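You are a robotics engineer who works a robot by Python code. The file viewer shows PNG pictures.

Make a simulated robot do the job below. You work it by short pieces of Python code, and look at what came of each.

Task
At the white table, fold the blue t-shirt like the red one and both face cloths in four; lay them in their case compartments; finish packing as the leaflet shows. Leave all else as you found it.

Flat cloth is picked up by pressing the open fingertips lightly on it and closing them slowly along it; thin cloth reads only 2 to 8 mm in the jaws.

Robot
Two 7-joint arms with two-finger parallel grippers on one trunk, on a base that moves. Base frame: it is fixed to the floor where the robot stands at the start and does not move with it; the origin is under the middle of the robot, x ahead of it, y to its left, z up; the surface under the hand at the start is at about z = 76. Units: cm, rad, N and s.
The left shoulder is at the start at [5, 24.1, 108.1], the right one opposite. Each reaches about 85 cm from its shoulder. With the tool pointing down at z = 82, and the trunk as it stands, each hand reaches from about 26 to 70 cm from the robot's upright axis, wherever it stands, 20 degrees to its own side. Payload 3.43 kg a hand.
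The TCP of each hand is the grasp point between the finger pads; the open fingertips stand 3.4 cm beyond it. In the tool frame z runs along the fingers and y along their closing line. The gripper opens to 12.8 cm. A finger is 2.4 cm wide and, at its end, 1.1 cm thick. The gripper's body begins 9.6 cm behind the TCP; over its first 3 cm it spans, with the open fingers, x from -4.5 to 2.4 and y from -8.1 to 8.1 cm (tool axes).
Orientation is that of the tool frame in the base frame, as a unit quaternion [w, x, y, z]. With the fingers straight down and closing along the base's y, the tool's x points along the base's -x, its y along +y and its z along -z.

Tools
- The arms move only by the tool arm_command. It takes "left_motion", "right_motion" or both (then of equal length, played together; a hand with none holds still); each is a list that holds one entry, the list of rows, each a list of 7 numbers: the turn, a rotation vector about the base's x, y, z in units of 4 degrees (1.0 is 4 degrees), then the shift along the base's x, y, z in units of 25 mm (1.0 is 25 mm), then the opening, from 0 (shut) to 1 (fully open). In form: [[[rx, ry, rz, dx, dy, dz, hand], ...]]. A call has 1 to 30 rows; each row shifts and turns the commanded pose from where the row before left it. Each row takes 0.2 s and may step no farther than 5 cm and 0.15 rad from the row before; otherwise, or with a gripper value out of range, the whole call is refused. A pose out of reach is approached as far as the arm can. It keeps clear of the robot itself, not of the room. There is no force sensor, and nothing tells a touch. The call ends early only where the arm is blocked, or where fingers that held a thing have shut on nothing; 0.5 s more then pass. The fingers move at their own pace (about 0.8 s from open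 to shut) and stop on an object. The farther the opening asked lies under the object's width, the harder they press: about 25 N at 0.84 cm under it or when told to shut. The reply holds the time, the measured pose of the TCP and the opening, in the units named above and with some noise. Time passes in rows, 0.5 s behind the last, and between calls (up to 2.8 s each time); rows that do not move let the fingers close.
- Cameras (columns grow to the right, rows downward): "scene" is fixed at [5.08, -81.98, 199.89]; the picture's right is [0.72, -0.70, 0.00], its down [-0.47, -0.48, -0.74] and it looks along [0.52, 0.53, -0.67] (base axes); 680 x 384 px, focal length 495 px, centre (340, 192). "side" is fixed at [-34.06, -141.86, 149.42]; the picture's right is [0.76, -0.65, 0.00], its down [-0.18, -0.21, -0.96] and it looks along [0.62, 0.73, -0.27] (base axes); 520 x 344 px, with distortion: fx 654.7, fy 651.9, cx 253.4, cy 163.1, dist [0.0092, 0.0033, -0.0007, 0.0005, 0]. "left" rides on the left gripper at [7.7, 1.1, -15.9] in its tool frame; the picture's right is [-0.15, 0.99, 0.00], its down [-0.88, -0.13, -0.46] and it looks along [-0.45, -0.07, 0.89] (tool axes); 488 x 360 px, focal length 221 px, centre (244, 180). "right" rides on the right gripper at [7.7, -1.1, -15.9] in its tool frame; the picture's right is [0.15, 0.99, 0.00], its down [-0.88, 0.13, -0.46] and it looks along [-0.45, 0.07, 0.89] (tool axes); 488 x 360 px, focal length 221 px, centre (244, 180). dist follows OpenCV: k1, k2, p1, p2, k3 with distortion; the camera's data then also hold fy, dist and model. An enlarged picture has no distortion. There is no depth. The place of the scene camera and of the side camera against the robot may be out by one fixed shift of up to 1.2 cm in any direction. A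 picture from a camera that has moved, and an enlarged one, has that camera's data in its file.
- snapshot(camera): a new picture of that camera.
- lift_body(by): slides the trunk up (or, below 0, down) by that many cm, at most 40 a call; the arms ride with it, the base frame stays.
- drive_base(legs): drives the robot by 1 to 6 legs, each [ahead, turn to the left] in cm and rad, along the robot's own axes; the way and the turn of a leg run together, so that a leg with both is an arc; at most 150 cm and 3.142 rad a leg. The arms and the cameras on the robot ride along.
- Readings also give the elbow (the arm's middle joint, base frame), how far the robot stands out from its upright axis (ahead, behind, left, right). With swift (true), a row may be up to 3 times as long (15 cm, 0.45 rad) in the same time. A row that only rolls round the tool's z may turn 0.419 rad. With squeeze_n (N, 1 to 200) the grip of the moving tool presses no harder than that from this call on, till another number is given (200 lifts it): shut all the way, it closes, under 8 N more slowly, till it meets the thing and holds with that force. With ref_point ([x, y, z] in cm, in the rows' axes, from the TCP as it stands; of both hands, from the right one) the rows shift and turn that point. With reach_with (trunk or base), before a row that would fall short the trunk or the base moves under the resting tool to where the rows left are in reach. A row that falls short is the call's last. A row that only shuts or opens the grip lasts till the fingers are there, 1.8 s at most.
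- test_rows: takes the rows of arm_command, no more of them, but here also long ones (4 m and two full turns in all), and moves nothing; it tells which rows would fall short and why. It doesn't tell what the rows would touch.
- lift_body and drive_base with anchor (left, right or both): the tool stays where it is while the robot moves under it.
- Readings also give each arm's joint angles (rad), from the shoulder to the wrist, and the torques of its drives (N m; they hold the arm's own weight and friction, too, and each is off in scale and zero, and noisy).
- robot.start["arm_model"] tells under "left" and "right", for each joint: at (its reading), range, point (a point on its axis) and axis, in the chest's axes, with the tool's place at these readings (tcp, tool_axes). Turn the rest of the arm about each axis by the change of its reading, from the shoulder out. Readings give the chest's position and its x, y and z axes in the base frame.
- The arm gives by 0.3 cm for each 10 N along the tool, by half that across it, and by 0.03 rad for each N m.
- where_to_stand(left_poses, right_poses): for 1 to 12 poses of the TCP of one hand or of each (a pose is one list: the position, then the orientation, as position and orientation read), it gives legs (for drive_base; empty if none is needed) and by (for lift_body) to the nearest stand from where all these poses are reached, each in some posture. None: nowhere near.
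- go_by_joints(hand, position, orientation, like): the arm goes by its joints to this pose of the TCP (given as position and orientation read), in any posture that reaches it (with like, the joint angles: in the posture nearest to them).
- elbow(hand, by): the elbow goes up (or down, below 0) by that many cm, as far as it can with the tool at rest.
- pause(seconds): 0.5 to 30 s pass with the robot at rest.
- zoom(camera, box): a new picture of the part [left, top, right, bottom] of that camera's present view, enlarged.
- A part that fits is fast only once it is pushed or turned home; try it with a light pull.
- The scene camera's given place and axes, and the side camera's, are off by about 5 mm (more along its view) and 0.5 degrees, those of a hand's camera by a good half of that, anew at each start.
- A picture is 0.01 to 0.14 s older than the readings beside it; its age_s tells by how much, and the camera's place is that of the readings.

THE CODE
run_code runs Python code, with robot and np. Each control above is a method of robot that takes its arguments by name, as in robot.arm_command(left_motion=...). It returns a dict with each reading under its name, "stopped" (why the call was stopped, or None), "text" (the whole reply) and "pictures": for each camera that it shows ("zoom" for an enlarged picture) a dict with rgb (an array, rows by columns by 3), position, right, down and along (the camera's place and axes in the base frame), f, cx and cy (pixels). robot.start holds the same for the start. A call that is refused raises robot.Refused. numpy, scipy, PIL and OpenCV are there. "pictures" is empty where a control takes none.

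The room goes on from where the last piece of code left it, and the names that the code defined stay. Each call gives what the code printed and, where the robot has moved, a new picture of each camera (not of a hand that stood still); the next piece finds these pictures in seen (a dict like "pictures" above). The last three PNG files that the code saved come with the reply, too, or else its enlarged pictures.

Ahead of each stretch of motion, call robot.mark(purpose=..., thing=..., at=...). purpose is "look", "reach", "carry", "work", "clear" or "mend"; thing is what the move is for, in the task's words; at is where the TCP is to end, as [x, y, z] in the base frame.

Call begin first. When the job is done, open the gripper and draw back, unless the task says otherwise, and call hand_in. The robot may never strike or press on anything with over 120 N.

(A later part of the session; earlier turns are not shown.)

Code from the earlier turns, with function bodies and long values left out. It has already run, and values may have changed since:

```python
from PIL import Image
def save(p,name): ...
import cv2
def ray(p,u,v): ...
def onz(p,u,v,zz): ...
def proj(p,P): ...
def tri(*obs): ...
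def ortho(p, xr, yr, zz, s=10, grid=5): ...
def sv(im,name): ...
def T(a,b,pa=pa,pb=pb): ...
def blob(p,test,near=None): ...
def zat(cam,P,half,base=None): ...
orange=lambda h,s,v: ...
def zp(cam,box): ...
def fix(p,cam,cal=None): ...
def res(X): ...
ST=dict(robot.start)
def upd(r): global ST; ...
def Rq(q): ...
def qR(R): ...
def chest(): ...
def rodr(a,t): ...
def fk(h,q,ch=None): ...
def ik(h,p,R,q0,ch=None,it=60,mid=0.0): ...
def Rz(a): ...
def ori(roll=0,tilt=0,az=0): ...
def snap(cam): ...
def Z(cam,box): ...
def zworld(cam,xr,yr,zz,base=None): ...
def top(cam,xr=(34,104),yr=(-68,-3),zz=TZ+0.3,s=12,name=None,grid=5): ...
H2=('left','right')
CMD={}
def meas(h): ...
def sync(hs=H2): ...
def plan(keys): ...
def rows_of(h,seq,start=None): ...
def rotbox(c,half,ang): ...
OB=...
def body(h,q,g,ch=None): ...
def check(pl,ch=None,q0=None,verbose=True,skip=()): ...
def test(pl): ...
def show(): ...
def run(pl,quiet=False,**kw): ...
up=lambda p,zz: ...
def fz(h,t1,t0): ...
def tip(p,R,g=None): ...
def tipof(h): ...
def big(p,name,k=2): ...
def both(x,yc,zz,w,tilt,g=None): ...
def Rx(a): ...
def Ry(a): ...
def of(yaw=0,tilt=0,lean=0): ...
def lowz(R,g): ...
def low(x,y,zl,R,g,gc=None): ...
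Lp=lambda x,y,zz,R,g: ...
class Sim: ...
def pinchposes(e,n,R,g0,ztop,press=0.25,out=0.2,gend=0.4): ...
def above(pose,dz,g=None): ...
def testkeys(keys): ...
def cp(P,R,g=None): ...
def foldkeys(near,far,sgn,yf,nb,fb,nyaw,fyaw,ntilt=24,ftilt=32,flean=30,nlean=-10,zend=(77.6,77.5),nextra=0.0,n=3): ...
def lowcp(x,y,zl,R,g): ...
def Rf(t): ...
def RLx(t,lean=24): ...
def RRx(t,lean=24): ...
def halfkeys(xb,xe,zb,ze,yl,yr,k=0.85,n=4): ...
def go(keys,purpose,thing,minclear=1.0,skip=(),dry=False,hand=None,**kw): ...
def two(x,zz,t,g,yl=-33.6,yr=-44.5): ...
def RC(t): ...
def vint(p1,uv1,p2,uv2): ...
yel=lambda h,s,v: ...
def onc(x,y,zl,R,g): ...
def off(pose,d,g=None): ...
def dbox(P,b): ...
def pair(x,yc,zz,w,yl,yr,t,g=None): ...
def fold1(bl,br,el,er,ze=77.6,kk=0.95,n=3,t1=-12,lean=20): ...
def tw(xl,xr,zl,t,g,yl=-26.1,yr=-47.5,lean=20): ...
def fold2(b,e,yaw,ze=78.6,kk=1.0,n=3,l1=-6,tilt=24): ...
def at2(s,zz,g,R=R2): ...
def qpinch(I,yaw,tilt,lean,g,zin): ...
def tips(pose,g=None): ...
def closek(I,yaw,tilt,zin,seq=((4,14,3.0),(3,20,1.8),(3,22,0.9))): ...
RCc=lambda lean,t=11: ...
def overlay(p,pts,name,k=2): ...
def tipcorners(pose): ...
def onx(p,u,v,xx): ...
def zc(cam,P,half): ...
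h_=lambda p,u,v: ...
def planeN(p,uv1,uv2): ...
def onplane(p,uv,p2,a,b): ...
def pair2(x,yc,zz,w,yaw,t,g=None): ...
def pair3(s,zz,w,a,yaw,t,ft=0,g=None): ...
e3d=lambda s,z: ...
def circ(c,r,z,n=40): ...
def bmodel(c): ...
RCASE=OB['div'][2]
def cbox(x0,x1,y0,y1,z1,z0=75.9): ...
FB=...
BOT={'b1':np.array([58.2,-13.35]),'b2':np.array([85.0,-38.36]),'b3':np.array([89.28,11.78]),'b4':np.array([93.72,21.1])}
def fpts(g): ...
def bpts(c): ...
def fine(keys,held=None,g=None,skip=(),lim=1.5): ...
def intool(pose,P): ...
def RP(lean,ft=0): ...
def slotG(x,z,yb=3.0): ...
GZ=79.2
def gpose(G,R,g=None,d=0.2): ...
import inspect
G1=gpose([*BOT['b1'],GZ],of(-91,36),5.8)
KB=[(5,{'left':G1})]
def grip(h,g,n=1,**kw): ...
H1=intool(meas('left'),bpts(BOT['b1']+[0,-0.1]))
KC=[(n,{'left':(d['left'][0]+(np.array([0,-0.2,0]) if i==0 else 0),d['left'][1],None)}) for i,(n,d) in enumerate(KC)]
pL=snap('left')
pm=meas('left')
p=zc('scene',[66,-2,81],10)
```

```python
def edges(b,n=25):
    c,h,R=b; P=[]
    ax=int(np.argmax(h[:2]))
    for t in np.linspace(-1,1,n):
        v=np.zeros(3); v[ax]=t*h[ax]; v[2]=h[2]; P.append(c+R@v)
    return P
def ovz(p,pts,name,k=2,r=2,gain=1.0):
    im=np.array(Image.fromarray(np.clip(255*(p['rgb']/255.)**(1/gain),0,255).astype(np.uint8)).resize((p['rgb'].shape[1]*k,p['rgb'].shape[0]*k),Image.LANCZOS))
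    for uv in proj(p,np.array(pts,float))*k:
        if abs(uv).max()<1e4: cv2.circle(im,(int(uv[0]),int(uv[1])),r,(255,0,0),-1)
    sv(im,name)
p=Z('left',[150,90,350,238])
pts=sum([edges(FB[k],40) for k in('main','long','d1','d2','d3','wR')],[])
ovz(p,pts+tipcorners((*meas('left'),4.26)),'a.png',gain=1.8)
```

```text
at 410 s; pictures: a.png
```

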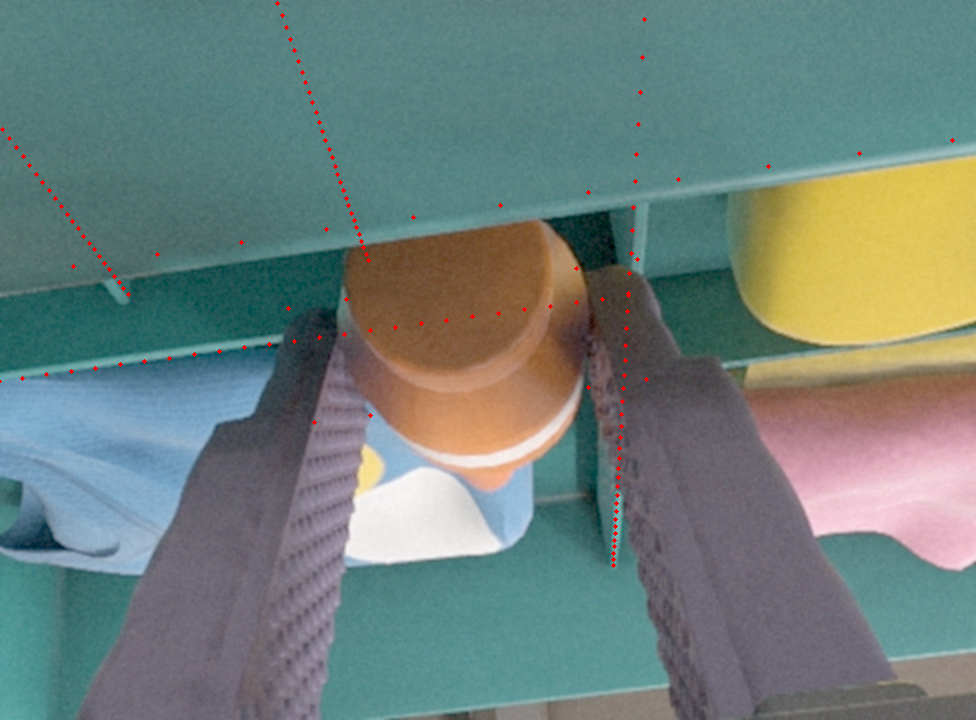

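```python
D1=gpose(slotG(63.55,78.9),RP(37))
KD=[(5,{'left':D1})]
fine(KD,H1,4.3,skip=('b1','table'))
ok=go(KD,'carry','orange bottle 1',skip=('b1',),minclear=-0.5)
p=Z('left',[150,90,350,238]); pm=meas('left')
ovz(p,pts+list((pm[0]+H1@pm[1].T)[-48:]),'a.png',gain=1.8)
```

```text
fine: {('hand', 'main'): (0.15, 4), ('held', 'main'): (1.3, 4), ('held', 'long'): (0.78, 4), ('held', 'd1'): (0.22, 4), ('hand', 'wR'): (0.54, 4), ('held', 'floor'): (-0.21, 4), ('hand', 'd1'): (0.33, 4), ('hand', 'gun'): (1.49, 4)}
left max step 0.8 cm 0.007 rad q [ 2.05  0.7  -2.19  1.85 -1.64  1.75 -0.57] elbow [ 46.   6. 111.]
near: {('left', 'caseR'): (0.6, 4, 'finger'), ('left', 'div'): (1.9, 4, 'finger'), ('left', 'div2'): (3.5, 4, 'finger')}
left [63.48 -2.32 81.56] dev [-0.02 -0.08  0.1 ] rot dev 0.007 gap 4.27 elb [46.3, 6.1, 110.4] 
   q [2.046, 0.7, -2.18, 1.85, -1.639, 1.759, -0.559] tq [10.98, -1.69, 4.53, -1.05, -0.19, -0.02, -0.13]
right [ 58.1  -61.98  87.98] dev [-0.01 -0.01 -0.05] rot dev 0.000 gap 4.13 elb [35.1, -88.2, 107.3] 
   q [2.119, 1.15, -1.787, 2.29, -1.532, 1.478, 1.112] tq [8.35, -2.64, 3.82, -1.83, -0.34, -0.08, -0.12]
t 411.8 chest [18.18, -36.4, 100.12]
at 412 s; pictures: scene, left, side, a.png
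```

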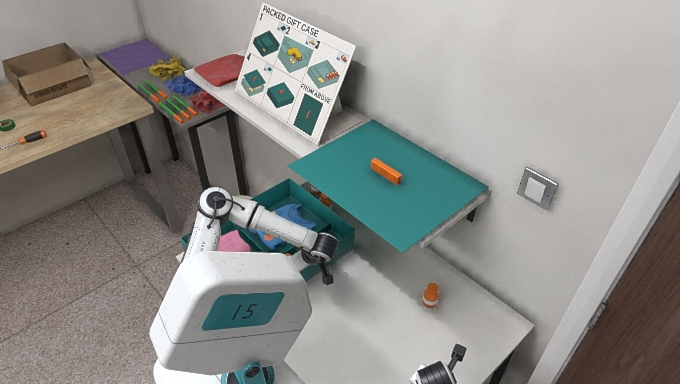

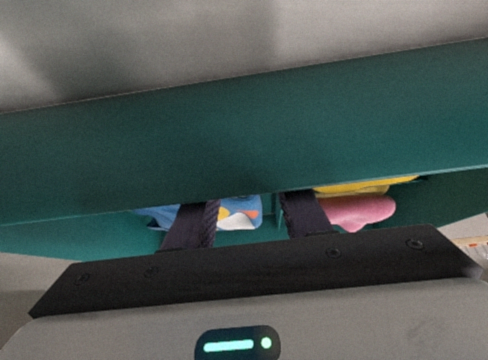

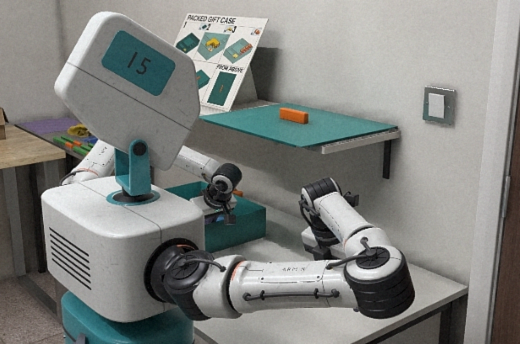

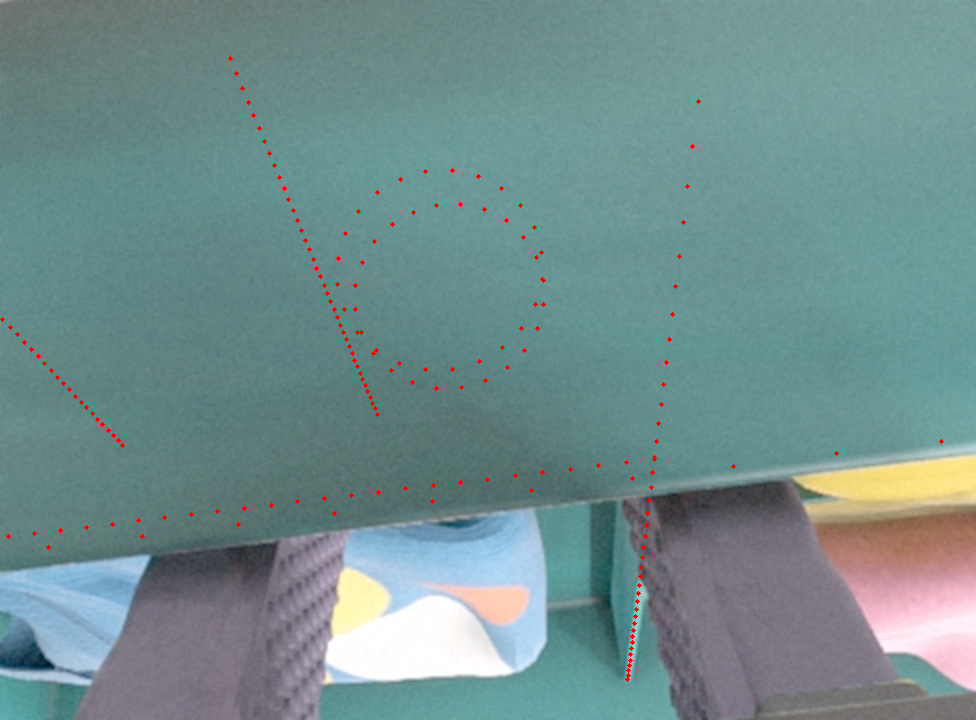

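```python
import copy
s=Sim(); print([m for m in dir(s) if not m.startswith('__')]); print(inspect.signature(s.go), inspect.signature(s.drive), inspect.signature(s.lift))
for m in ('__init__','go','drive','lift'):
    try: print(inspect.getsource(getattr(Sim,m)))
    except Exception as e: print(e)
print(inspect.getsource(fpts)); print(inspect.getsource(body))
```

```text
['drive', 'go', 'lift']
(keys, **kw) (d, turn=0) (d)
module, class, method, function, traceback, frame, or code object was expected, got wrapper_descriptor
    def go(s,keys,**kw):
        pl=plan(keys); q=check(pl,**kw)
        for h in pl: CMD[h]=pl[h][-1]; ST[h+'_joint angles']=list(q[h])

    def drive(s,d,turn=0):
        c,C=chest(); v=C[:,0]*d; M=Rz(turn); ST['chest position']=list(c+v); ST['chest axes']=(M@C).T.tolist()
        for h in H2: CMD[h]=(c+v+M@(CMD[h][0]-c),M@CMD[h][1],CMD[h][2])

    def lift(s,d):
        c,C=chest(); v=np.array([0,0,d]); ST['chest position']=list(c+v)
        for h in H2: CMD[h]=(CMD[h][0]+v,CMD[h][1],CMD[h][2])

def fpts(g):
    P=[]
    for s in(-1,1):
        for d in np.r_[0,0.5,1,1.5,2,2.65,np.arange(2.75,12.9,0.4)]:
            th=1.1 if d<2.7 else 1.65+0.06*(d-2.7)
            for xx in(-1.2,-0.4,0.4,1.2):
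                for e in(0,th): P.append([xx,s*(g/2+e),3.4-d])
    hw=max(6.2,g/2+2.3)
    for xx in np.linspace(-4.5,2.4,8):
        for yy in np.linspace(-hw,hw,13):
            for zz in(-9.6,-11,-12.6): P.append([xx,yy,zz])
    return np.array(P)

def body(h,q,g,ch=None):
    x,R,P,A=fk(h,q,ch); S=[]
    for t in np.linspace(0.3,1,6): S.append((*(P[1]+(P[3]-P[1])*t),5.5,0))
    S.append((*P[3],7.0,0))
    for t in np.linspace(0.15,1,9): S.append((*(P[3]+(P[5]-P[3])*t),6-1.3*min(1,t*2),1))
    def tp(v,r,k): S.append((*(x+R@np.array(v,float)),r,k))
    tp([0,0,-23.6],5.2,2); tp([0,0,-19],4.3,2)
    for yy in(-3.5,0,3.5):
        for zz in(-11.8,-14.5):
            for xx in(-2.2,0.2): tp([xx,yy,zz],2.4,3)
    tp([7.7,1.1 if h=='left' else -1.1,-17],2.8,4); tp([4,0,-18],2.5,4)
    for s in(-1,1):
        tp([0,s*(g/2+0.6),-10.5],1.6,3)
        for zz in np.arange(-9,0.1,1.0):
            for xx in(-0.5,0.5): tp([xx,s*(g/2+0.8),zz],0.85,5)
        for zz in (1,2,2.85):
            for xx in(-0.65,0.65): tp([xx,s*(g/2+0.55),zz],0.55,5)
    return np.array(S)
at 412 s; pictures: none, as the robot has not moved
```

```python
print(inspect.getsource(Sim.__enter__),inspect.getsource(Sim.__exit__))
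L=lambda pose:{'left':pose}
def gp(G,R,g=None): return gpose(G,R,g)
# bottle 1 lying in slot 1 as an obstacle
def lying(x): 
    c=slotG(x,78.52); return (np.array([c[0],c[1]-0.6,78.52]),np.array([2.17,3.9,2.17]),RCASE)
with Sim() as s:
    CMD['left']=(CMD['left'][0],CMD['left'][1],4.3)
    KR=[(3,L(off(D1,[0.25,0,0],4.95))),(2,L((None,None,None))),(3,L(off(D1,[0.3,0,4.0],4.95)))]
    fine(KR,skip=('b1',)); s.go(KR,skip=('b1',))
    R2=of(-25,42)
    G2=gp([*BOT['b2'],GZ],R2,6.0)
    A2=(G2[0]-6*R2[:,2],R2,6.4)
    KE=[(4,L(gp([66.5,-4,88.5],RP(25,15),5.2))),(6,L(gp([72,-18,88.5],Rz(-25)@RP(0,35) if 0 else of(-50,35),5.8))),(6,L(A2))]
    fine(KE,skip=('b1',)); s.go(KE,skip=('b1',))
    KF=[(5,L(G2))]; fine(KF,skip=('b1',)); s.go(KF,skip=('b1','b2'))
    H2b=intool(G2,bpts(BOT['b2']))
    D2=gp(slotG(80.38,79.25),RP(37,8))
    KG=[(3,L(gp([83.8,-37,82],of(-28,44),0))),(8,L(gp([79.5,-22,87],RP(15,45)))),(6,L(gp([78.5,-7.5,88.6],RP(48,35)))),(5,L(gp([79.8,-0.9,86],RP(48,18)))),(4,L(gp(slotG(80.3,82.5),RP(41,9))))]
    fine(KG,H2b,4.3,skip=('b1','b2','table')); s.go(KG,skip=('b1','b2'))
    KH=[(4,L(D2))]
    fine(KH,H2b,4.3,skip=('b1','b2','table')); s.go(KH,skip=('b1','b2'))
```

```text
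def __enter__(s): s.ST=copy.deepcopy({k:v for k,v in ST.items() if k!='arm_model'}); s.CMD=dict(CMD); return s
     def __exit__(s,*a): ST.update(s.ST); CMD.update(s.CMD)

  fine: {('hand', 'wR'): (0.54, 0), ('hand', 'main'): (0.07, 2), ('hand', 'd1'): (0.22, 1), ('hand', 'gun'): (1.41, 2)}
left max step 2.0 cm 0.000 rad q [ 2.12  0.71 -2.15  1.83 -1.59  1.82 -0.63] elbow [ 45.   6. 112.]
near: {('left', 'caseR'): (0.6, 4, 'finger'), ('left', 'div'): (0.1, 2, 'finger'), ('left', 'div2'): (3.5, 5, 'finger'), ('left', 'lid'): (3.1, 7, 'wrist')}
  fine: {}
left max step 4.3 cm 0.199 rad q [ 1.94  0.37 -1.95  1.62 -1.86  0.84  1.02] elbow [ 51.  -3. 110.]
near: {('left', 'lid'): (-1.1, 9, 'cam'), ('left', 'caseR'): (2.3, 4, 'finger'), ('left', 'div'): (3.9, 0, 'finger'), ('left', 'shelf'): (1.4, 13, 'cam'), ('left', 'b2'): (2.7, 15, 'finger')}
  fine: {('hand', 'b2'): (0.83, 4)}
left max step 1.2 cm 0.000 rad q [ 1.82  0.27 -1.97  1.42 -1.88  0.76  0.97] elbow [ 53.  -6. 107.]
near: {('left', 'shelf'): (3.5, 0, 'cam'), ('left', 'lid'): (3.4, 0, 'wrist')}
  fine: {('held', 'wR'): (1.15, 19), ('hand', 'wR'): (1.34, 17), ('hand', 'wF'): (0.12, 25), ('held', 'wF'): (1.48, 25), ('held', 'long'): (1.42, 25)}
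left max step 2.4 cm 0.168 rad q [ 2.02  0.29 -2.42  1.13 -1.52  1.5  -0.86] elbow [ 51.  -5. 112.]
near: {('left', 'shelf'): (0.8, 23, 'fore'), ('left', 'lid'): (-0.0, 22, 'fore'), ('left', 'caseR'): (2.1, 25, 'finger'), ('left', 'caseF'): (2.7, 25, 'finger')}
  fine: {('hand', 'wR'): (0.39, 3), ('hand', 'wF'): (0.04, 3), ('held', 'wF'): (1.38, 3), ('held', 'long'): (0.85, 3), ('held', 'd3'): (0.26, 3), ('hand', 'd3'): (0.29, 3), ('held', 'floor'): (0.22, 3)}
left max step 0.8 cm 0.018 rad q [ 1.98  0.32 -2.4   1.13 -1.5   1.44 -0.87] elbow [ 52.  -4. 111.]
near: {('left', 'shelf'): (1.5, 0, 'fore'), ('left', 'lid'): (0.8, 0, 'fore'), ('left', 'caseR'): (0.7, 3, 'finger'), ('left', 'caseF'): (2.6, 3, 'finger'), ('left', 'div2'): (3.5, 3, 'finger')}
at 412 s; pictures: none, as the robot has not moved
```

```python
import io,contextlib
def sim_anchor(s,dz=0,dx=0):
    c,C=chest(); n=8
    for i in range(n):
        c,C=chest(); ST['chest position']=list(c+C[:,0]*dx/n+np.array([0,0,dz/n]))
        for h in H2:
            q,e=ik(h,CMD[h][0],CMD[h][1],np.array(ST[h+'_joint angles'])); ST[h+'_joint angles']=list(q)
def sg(s,name,keys,held=None,g=None,skip=(),fs=()):
    print(name,end=':'); fine(keys,held,g,skip=tuple(skip)+tuple(fs)+('table',),lim=1.2); s.go(keys,skip=skip)
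def seq(dz,dx=0):
  with Sim() as s:
    CMD['left']=(CMD['left'][0],CMD['left'][1],4.3)
    with contextlib.redirect_stdout(io.StringIO()): s.go(KR,skip=('b1',))
    sim_anchor(s,dz,dx)
    sk=['b1']
    KE=[(5,L(gp([65,-5,88.5],RP(15,15),5.2))),(8,L(gp([70,-20,86.5],of(-55,35),5.8))),(7,L(A2))]
    sg(s,'to b2',KE,skip=sk); sk+=['b2']
    sg(s,'down',KF,skip=sk)
    KG=[(3,L(gp([83.8,-37,82],of(-28,44),0))),(9,L(gp([79.5,-22,87],RP(15,45)))),(6,L(gp([78.5,-7.5,88.4],RP(48,35)))),(5,L(gp([79.6,-0.9,85.8],RP(48,20)))),(4,L(gp(slotG(80.3,82.5),RP(41,9))))]
    sg(s,'carry2',KG,H2b,4.3,skip=sk); sg(s,'set2',KH,H2b,4.3,skip=sk)
    # b3
    R3=of(0,27); G3=gp([*BOT['b3'],GZ],R3,5.8)
    KI=[(3,L(off(D2,[-0.3,0,0],4.95))),(3,L(off(D2,[-0.4,0,3],4.95))),(7,L(gp([80,4,85.5],RP(25,45),5.3))),(10,L(gp([86.5,11.3,87.5],of(-15,58),5.8))),(4,L(gp([89.4,11.78,85.5],of(0,50),5.8)))]
    sg(s,'to b3',KI,skip=sk); sk+=['b3']
    KJ=[(3,L(gp([89.5,11.78,82.3],of(0,38),5.8))),(3,L(G3))]
    sg(s,'down3',KJ,skip=sk,fs=())
    H3=intool(G3,bpts(BOT['b3']))
    KK=[(3,L(gp([89.6,11.78,82.3],of(0,38),0))),(3,L(gp([89.9,11.6,86],of(0,52)))),(3,L(gp([89,11,89.5],of(-3,62)))),(8,L(gp([80,6,88],RP(15,55)))),(7,L(gp(slotG(75.3,84.5),RP(42,18)))),(3,L(gp(slotG(75.15,82.3),RP(39,5))))]
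    sg(s,'carry3',KK,H3,4.3,skip=sk)
    D3=gp(slotG(75.15,78.9),RP(37,3)); sg(s,'set3',[(5,L(D3))],H3,4.3,skip=sk)
    # b4
    R4=of(27,44); G4=gp([*BOT['b4'],GZ],R4,5.8)
    KL=[(2,L(off(D3,[0,0,0],4.95))),(3,L(off(D3,[0,0,3],4.95))),(7,L(gp([79,7,86.5],RP(25,45),5.3))),(12,L(gp([88,18.2,87.5],of(22,58),5.8))),(4,L(gp([92.5,20.5,84.5],of(27,52),5.8)))]
    sg(s,'to b4',KL,skip=sk); sk+=['b4']
    sg(s,'down4',[(5,L(G4))],skip=sk)
    H4=intool(G4,bpts(BOT['b4']))
    KM=[(4,L(gp([93,20.7,84],of(27,52),0))),(4,L(gp([89.5,18.5,89.3],of(22,62)))),(10,L(gp([78,9,88],RP(15,50)))),(7,L(gp(slotG(69.6,84.5),RP(40,12)))),(3,L(gp(slotG(69.1,82.3),RP(38,2))))]
    sg(s,'carry4',KM,H4,4.3,skip=sk)
    D4=gp(slotG(69.1,78.9),RP(37,0)); sg(s,'set4',[(5,L(D4))],H4,4.3,skip=sk)
seq(-8,0)
```

```text
to b2:  fine: {}
left max step 3.4 cm 0.128 rad q [ 2.12  0.35 -1.96  1.55 -1.59  0.87  0.87] elbow [ 49.  -4. 107.]
near: {('left', 'lid'): (1.4, 12, 'cam'), ('left', 'caseR'): (2.4, 6, 'finger'), ('left', 'div'): (3.6, 0, 'finger'), ('left', 'shelf'): (2.4, 18, 'cam'), ('left', 'b2'): (2.7, 19, 'finger')}
down:  fine: {}
left max step 1.2 cm 0.000 rad q [ 2.    0.25 -1.99  1.39 -1.63  0.8   0.84] elbow [ 52.  -7. 104.]
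near: {('left', 'shelf'): (3.5, 0, 'cam'), ('left', 'lid'): (3.4, 0, 'wrist')}
carry2:  fine: {('hand', 'wR'): (1.17, 18), ('held', 'wR'): (0.94, 20), ('hand', 'wF'): (0.12, 26)}
left max step 2.4 cm 0.149 rad q [ 2.14  0.28 -2.38  1.07 -1.47  1.61 -0.99] elbow [ 50.  -6. 107.]
near: {('left', 'shelf'): (1.2, 24, 'wrist'), ('left', 'lid'): (0.9, 6, 'wrist'), ('left', 'caseR'): (2.1, 26, 'finger'), ('left', 'caseF'): (2.7, 26, 'finger')}
set2:  fine: {('hand', 'wF'): (0.04, 3), ('hand', 'wR'): (0.39, 3), ('held', 'long'): (0.85, 3), ('hand', 'd3'): (0.29, 3), ('held', 'd3'): (0.26, 3), ('held', 'floor'): (0.22, 3)}
left max step 0.8 cm 0.018 rad q [ 2.1   0.31 -2.37  1.08 -1.45  1.55 -0.99] elbow [ 50.  -4. 106.]
near: {('left', 'shelf'): (2.0, 0, 'wrist'), ('left', 'lid'): (2.7, 0, 'fore'), ('left', 'caseR'): (0.7, 3, 'finger'), ('left', 'caseF'): (2.6, 3, 'finger'), ('left', 'div2'): (3.5, 3, 'finger')}
to b3:  fine: {('hand', 'wR'): (0.35, 2), ('hand', 'd3'): (0.35, 0), ('hand', 'wF'): (0.02, 2), ('hand', 'b3'): (1.08, 26)}
left max step 1.4 cm 0.159 rad q [ 2.27  0.98 -2.36  1.21 -1.27  0.67  0.13] elbow [ 39.  12. 103.]
near: {('left', 'shelf'): (-0.1, 6, 'wrist'), ('left', 'lid'): (1.0, 7, 'fore'), ('left', 'caseR'): (0.5, 2, 'finger'), ('left', 'caseF'): (0.4, 2, 'finger'), ('left', 'div2'): (2.4, 12, 'finger'), ('left', 'b3'): (1.5, 26, 'finger')}
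down3:  fine: {('hand', 'wF'): (0.39, 5)}
left max step 0.9 cm 0.070 rad q [ 1.95  0.64 -2.24  0.54 -0.96  1.16 -0.2 ] elbow [ 48.   5. 101.]
near: {('left', 'shelf'): (0.7, 3, 'wrist'), ('left', 'caseF'): (-0.0, 5, 'finger')}
carry3:  fine: {('hand', 'wF'): (0.57, 0), ('held', 'wF'): (0.3, 13)}
left max step 1.7 cm 0.199 rad q [ 2.26  0.35 -2.44  1.3  -1.38  1.61 -0.93] elbow [ 47.  -3. 110.]
near: {('left', 'shelf'): (0.5, 7, 'cam'), ('left', 'caseF'): (0.1, 0, 'finger'), ('left', 'lid'): (1.7, 22, 'wrist'), ('left', 'caseR'): (2.3, 26, 'finger')}
set3:  fine: {('held', 'long'): (0.57, 4), ('hand', 'wR'): (0.45, 4), ('held', 'd2'): (0.8, 4), ('held', 'd3'): (0.67, 4), ('held', 'floor'): (-0.18, 4), ('hand', 'd2'): (0.07, 4), ('hand', 'd3'): (0.41, 4)}
left max step 0.7 cm 0.010 rad q [ 2.2   0.36 -2.44  1.3  -1.37  1.57 -0.93] elbow [ 48.  -3. 108.]
near: {('left', 'shelf'): (1.7, 0, 'wrist'), ('left', 'lid'): (2.3, 0, 'fore'), ('left', 'caseR'): (0.6, 4, 'finger'), ('left', 'div2'): (3.5, 4, 'finger')}
to b4:  fine: {('hand', 'wR'): (0.43, 1), ('hand', 'd2'): (0.38, 1), ('hand', 'd3'): (0.52, 1), ('hand', 'wF'): (0.31, 19), ('hand', 'b4'): (1.11, 27)}
left max step 1.7 cm 0.156 rad q [ 2.07  0.83 -2.26  0.95 -1.68  0.76  0.73] elbow [ 44.   9. 102.]
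near: {('left', 'shelf'): (0.7, 5, 'wrist'), ('left', 'lid'): (0.4, 7, 'wrist'), ('left', 'caseR'): (0.4, 1, 'finger'), ('left', 'div2'): (2.9, 8, 'finger'), ('left', 'caseF'): (0.5, 20, 'finger'), ('left', 'b4'): (1.3, 27, 'finger'), ('left', 'caseL'): (3.8, 27, 'finger')}
down4:  fine: {('hand', 'wF'): (0.35, 4)}
left max step 1.0 cm 0.028 rad q [ 1.86  0.7  -2.14  0.59 -1.42  0.83  0.42] elbow [48.  6. 98.]
near: {('left', 'shelf'): (3.5, 0, 'wrist'), ('left', 'caseL'): (3.4, 4, 'finger'), ('left', 'caseF'): (0.3, 4, 'finger')}
carry4:  fine: {('hand', 'wF'): (1.08, 0), ('held', 'wF'): (0.48, 12)}
left max step 2.4 cm 0.183 rad q [ 2.38  0.45 -2.44  1.56 -1.35  1.65 -0.85] elbow [ 44.  -0. 112.]
near: {('left', 'caseF'): (1.0, 0, 'finger'), ('left', 'shelf'): (0.8, 7, 'cam'), ('left', 'lid'): (1.9, 25, 'wrist'), ('left', 'caseR'): (2.4, 27, 'finger')}
set4:  fine: {('held', 'long'): (0.88, 4), ('hand', 'wR'): (0.54, 4), ('hand', 'd1'): (0.24, 4), ('hand', 'd2'): (0.24, 4), ('held', 'd1'): (0.84, 4), ('held', 'd2'): (0.8, 4), ('held', 'floor'): (-0.04, 4)}
left max step 0.7 cm 0.008 rad q [ 2.32  0.45 -2.45  1.56 -1.35  1.61 -0.84] elbow [ 46.  -0. 110.]
near: {('left', 'lid'): (2.9, 0, 'wrist'), ('left', 'caseR'): (0.6, 4, 'finger'), ('left', 'div2'): (3.5, 4, 'finger')}
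at 412 s; pictures: none, as the robot has not moved
```

```python
CMD['left']=(CMD['left'][0],CMD['left'][1],4.6)
KR=[(1,L(off(D1,[0.05,0,0],4.95))),(2,L(off(D1,[0.15,0,0],4.95))),(1,L((None,None,None))),(4,L(gp([63.9,-0.8,85],RP(33,3),4.95)))]
fine(KR,skip=('b1',))
ok=go(KR,'clear','orange bottle 1',skip=('b1',),minclear=-0.5)
p=Z('left',[150,90,350,238]); ovz(p,[[0,0,0]],'a.png',gain=1.6)
```

```text
fine: {('hand', 'wR'): (0.54, 0), ('hand', 'main'): (-0.13, 0), ('hand', 'd1'): (0.22, 3), ('hand', 'gun'): (1.21, 0)}
left max step 2.6 cm 0.022 rad q [ 2.17  0.76 -2.11  1.86 -1.57  1.81 -0.64] elbow [ 44.   8. 113.]
near: {('left', 'caseR'): (0.6, 3, 'finger'), ('left', 'div'): (-0.1, 0, 'finger'), ('left', 'div2'): (3.5, 3, 'finger'), ('left', 'lid'): (1.9, 7, 'wrist')}
left [63.65 -2.48 87.6 ] dev [-0.07  0.06 -0.08] rot dev 0.002 gap 4.96 elb [43.6, 7.6, 112.9] 
   q [2.187, 0.761, -2.126, 1.864, -1.56, 1.799, -0.634] tq [11.59, -3.63, 5.42, -2.32, -0.39, 0.41, -0.12]
right [ 58.13 -61.97  87.97] dev [ 0.02  0.   -0.06] rot dev 0.000 gap 4.13 elb [35.1, -88.2, 107.3] 
   q [2.121, 1.15, -1.787, 2.29, -1.531, 1.478, 1.112] tq [8.7, -3.16, 3.93, -1.64, -0.36, -0.05, -0.09]
t 414.3 chest [18.22, -36.38, 100.09]
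at 414 s; pictures: scene, left, side, a.png
```

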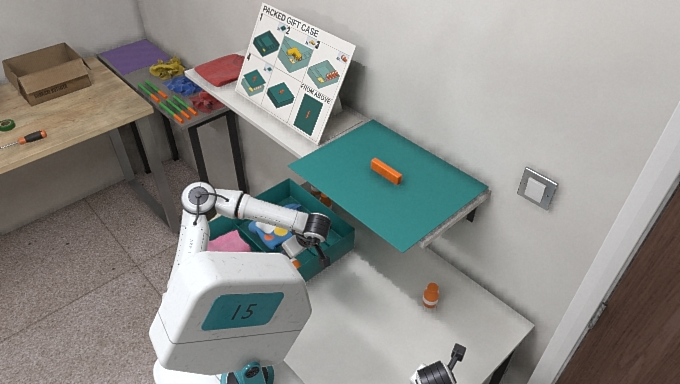

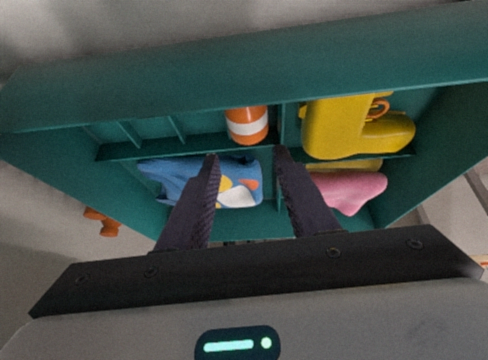

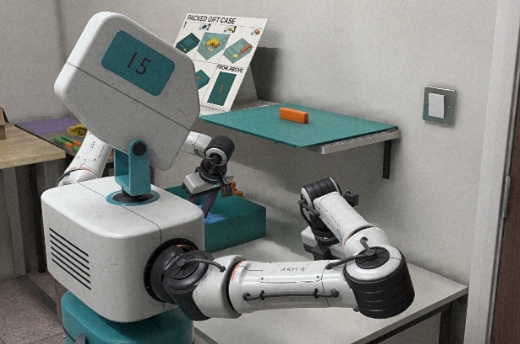

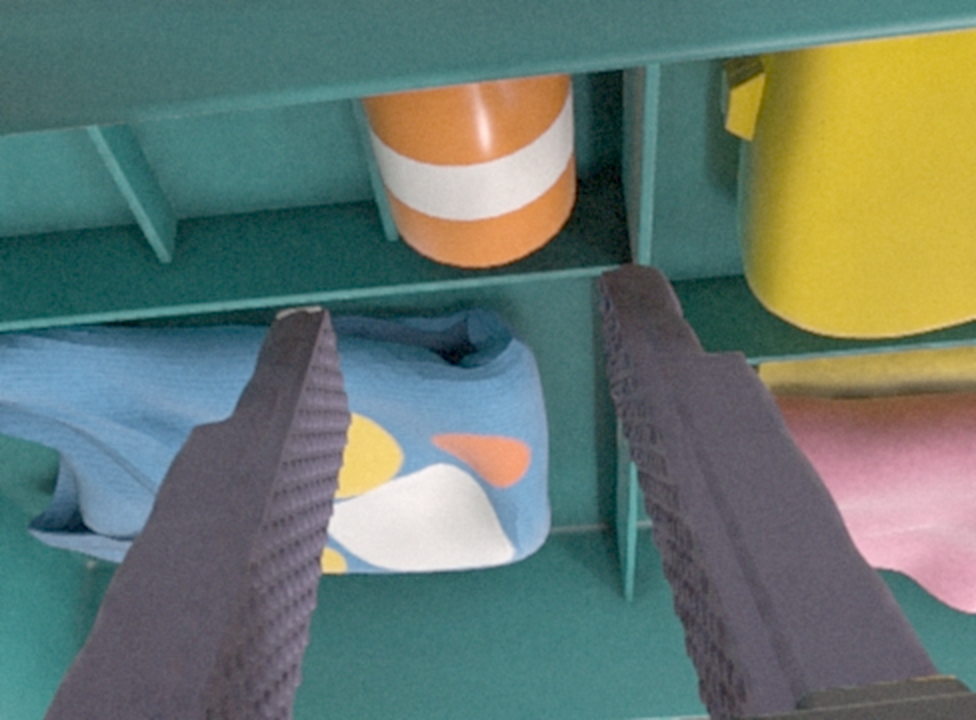

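```python
OB.pop('b1',None); FB['s1']=lying(63.55)
p=Z('left',[0,70,200,218]); pts=sum([edges(FB[k],40) for k in('main','long','d1','d2','d3','wR','wF')],[])
ovz(p,pts,'a.png',gain=1.8); ovz(p,[[0,0,0]],'b.png',gain=1.8); pW=p
```

```text
at 414 s; pictures: a.png, b.png
```

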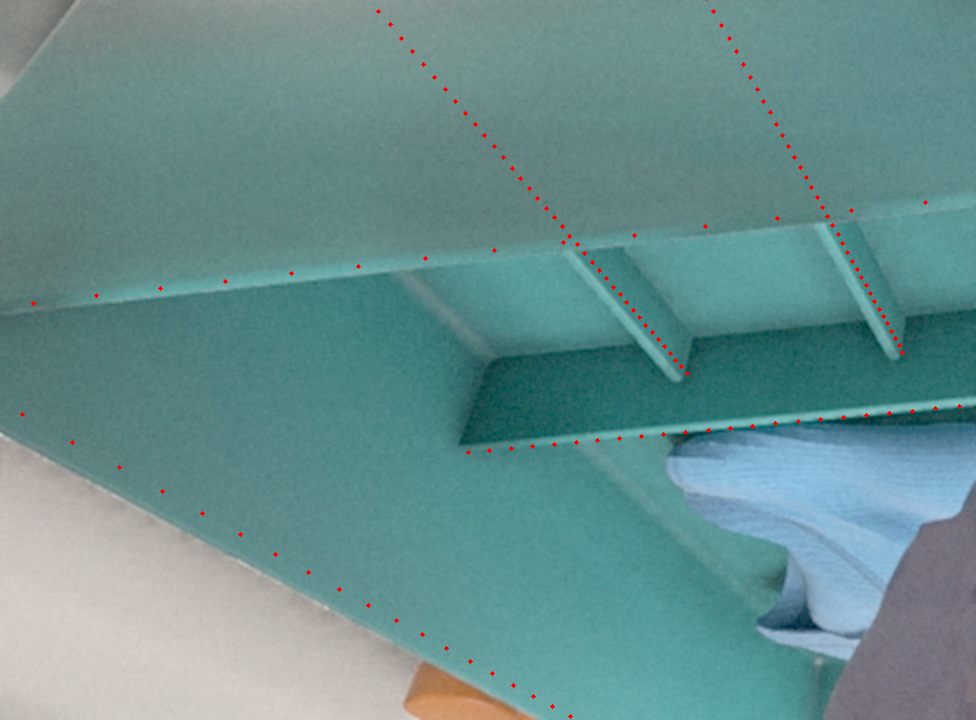

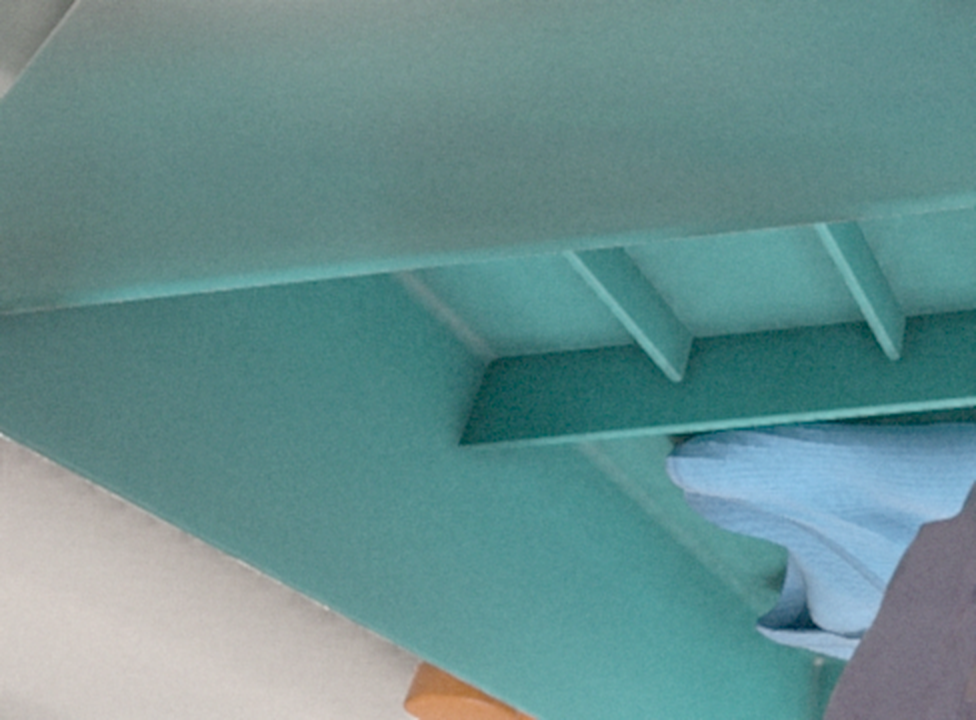

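```python
def ony(p,u,v,yf):
    o,d=ray(p,u/2,v/2); y=0
    for _ in range(3):
        t=(yf(y if _ else 70)-o[1])/d[1]; X=o+t*d; y=X[0]
    return X.round(2)
yl=lambda x:3.84-(x-72.1)*0.02356
for nm,uv in dict(d3top=(677,379),d3bot=(692,338),d2top=(895,358),d2bot=(905,316),wtop=(460,444),wbot=(492,360)).items(): print(nm,ony(pW,*uv,yl))
for nm,uv,z in[('d3bot',(692,338),76.35),('d2bot',(905,316),76.35),('wbot',(492,360),76.35),('wbot2',(400,272),76.35),('rimF',(3,437),84.7),('rimF',(330,608),84.7),('rimF',(530,716),84.7),('rimR',(10,313),84.7),('rimR',(960,209),84.7)]: print(nm,onz(pW,uv[0]/2,uv[1]/2,z).round(2))
```

```text
d3top [78.48  3.69 78.  ]
d3bot [78.36  3.69 76.6 ]
d2top [72.39  3.83 78.02]
d2bot [72.28  3.84 76.59]
wtop [84.29  3.55 79.5 ]
wbot [84.27  3.55 76.65]
d3bot [78.56  3.96 76.35]
d2bot [72.41  4.1  76.35]
wbot [84.62  3.87 76.35]
wbot2 [84.44  0.29 76.35]
rimF [85.08 -4.55 84.7 ]
rimF [85.2   2.66 84.7 ]
rimF [85.52 10.17 84.7 ]
rimR [81.46 -7.29 84.7 ]
rimR [66.39 -6.89 84.7 ]
at 414 s; pictures: none, as the robot has not moved
```

```python
for k in('d1','d2','d3','wF'): FB[k]=(FB[k][0]+np.array([0.12,0,0]),FB[k][1],FB[k][2])
robot.mark(purpose='reach',thing='orange bottle 2',at=[round(float(v),1) for v in CMD['left'][0]])
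r=upd(robot.lift_body(by=-8,anchor='both')); print(r['stopped']); show(); sync()
with Sim() as s:
    sk=[]
    KE=[(5,L(gp([64.5,-5,88.3],RP(10,15),5.2))),(8,L(gp([68.5,-19,85.5],of(-57,35),5.8))),(7,L((G2[0]-5*R2[:,2],R2,6.2)))]
    sg(s,'to b2',KE,skip=sk)
```

```text
None
left [63.65 -2.52 87.67] dev [-0.07  0.02 -0.01] rot dev 0.002 gap 4.96 elb [42.2, 6.9, 107.8] 
   q [2.314, 0.735, -2.063, 1.765, -1.468, 1.929, -0.752] tq [10.52, -3.87, 4.91, -2.36, -0.58, 0.17, -0.07]
right [ 58.1  -61.97  88.04] dev [-0.01  0.    0.01] rot dev 0.000 gap 4.13 elb [35.3, -87.2, 102.2] 
   q [2.253, 1.087, -1.679, 2.152, -1.337, 1.628, 1.047] tq [8.14, -2.84, 3.45, -2.42, -0.45, -0.2, -0.06]
t 416.1 chest [18.19, -36.38, 92.14]
to b2:  fine: {}
left max step 4.0 cm 0.118 rad q [ 2.12  0.33 -2.    1.53 -1.58  0.84  0.87] elbow [ 49.  -4. 107.]
near: {('left', 'lid'): (2.2, 0, 'wrist'), ('left', 'caseR'): (2.1, 6, 'finger'), ('left', 'shelf'): (3.2, 18, 'cam'), ('left', 'b2'): (2.1, 19, 'finger')}
at 416 s; pictures: scene, side
```

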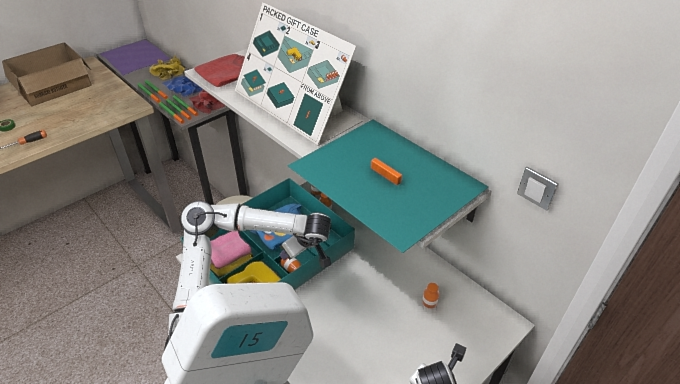

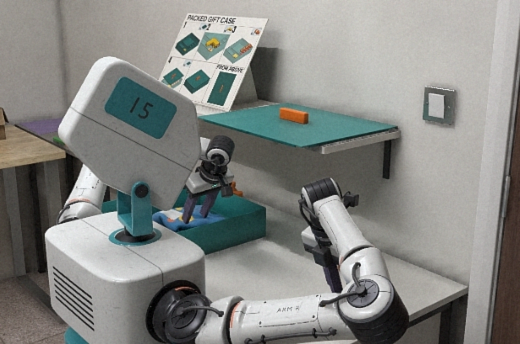

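```python
KE=[(5,L(gp([64.3,-5,88.0],RP(10,15),5.2))),(8,L(gp([68.5,-19,85.5],of(-57,35),5.8))),(9,L((G2[0]-5*R2[:,2],R2,6.2)))]
ok=go(KE,'reach','orange bottle 2')
p=Z('left',[150,60,350,208]); ovz(p,bmodel(BOT['b2'])[::2],'a.png',gain=1.2); pH2=p
p=zc('side',[76,-30,103],14); big(p,'b.png',2)
```

```text
left max step 3.0 cm 0.118 rad q [ 2.12  0.33 -2.    1.53 -1.58  0.84  0.87] elbow [ 50.  -4. 107.]
near: {('left', 'lid'): (2.3, 0, 'wrist'), ('left', 'caseR'): (1.9, 6, 'finger'), ('left', 'shelf'): (3.2, 20, 'cam'), ('left', 'b2'): (2.1, 21, 'finger')}
left [ 80.05 -36.04  85.12] dev [ 0.02  0.   -0.17] rot dev 0.004 gap 6.16 elb [49.1, -4.9, 108.1] 
   q [2.161, 0.307, -2.056, 1.532, -1.541, 0.791, 0.873] tq [14.4, 0.38, 5.39, -3.59, -0.55, -0.71, -0.07]
right [ 58.1  -61.97  87.99] dev [ 0.    0.   -0.05] rot dev 0.000 gap 4.13 elb [35.3, -87.2, 102.2] 
   q [2.253, 1.087, -1.681, 2.152, -1.339, 1.628, 1.049] tq [8.56, -2.92, 3.63, -2.8, -0.33, -0.13, -0.11]
t 421.1 chest [18.2, -36.38, 92.14]
at 421 s; pictures: scene, left, side, a.png, b.png
```

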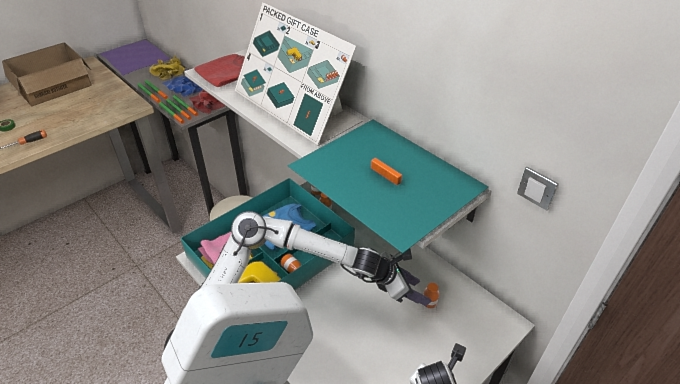

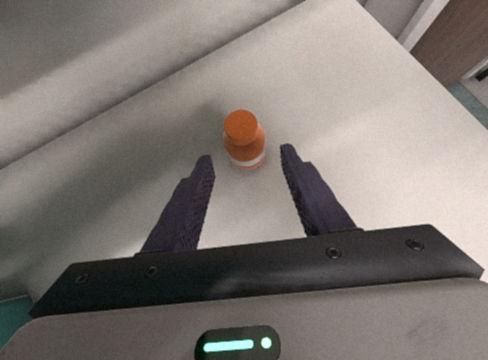

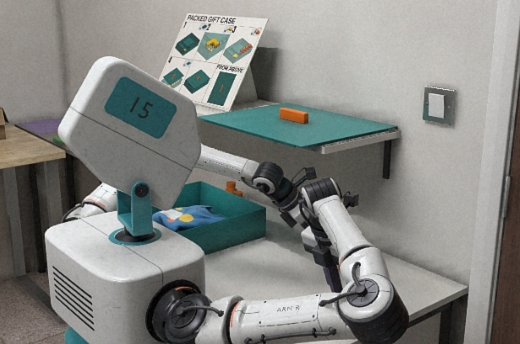

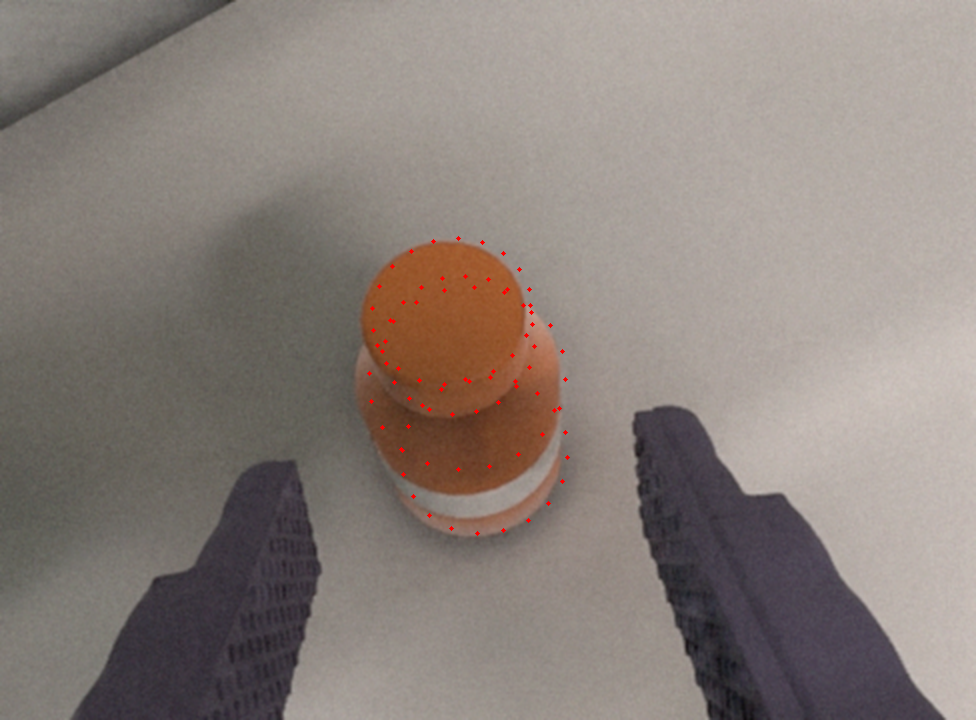

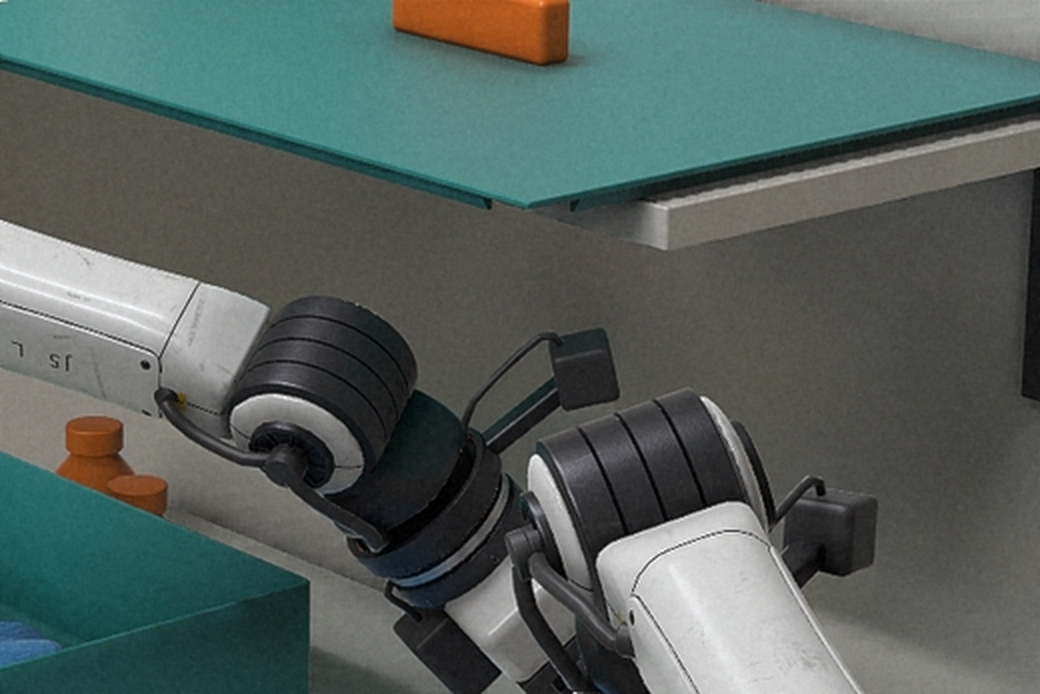

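```python
BOT['b2']=np.array([85.05,-38.2]); OB['b2']=(np.array([*BOT['b2'],79.8]),OB['b2'][1],None)
G2=gp([*BOT['b2'],GZ+0.05],R2,5.8)
ok=go([(5,L(G2))],'reach','orange bottle 2',skip=('b2',))
if ok:
    grip('left',0,squeeze_n=12)
    p=Z('left',[150,60,350,208]); ovz(p,bmodel(BOT['b2'])[::2],'a.png',gain=1.2)
    H2b=intool(meas('left'),bpts(BOT['b2']))
```

```text
left max step 1.0 cm 0.000 rad q [ 2.06  0.23 -2.08  1.39 -1.56  0.74  0.84] elbow [ 51.  -7. 106.]
near: {('left', 'lid'): (3.8, 0, 'wrist')}
left [ 83.18 -37.24  81.55] dev [ 0.07  0.06 -0.08] rot dev 0.003 gap 5.86 elb [51.1, -7.1, 105.4] 
   q [2.051, 0.236, -2.07, 1.393, -1.569, 0.742, 0.836] tq [14.97, 0.98, 5.33, -3.13, -0.56, -0.71, -0.06]
right [ 58.1  -61.97  87.99] dev [ 0.    0.   -0.05] rot dev 0.002 gap 4.13 elb [35.3, -87.2, 102.2] 
   q [2.253, 1.087, -1.681, 2.152, -1.339, 1.628, 1.049] tq [8.61, -3.35, 3.96, -2.37, -0.4, -0.13, -0.1]
t 422.6 chest [18.2, -36.38, 92.14]
None gap 4.26
at 424 s; pictures: scene, left, side, a.png
```

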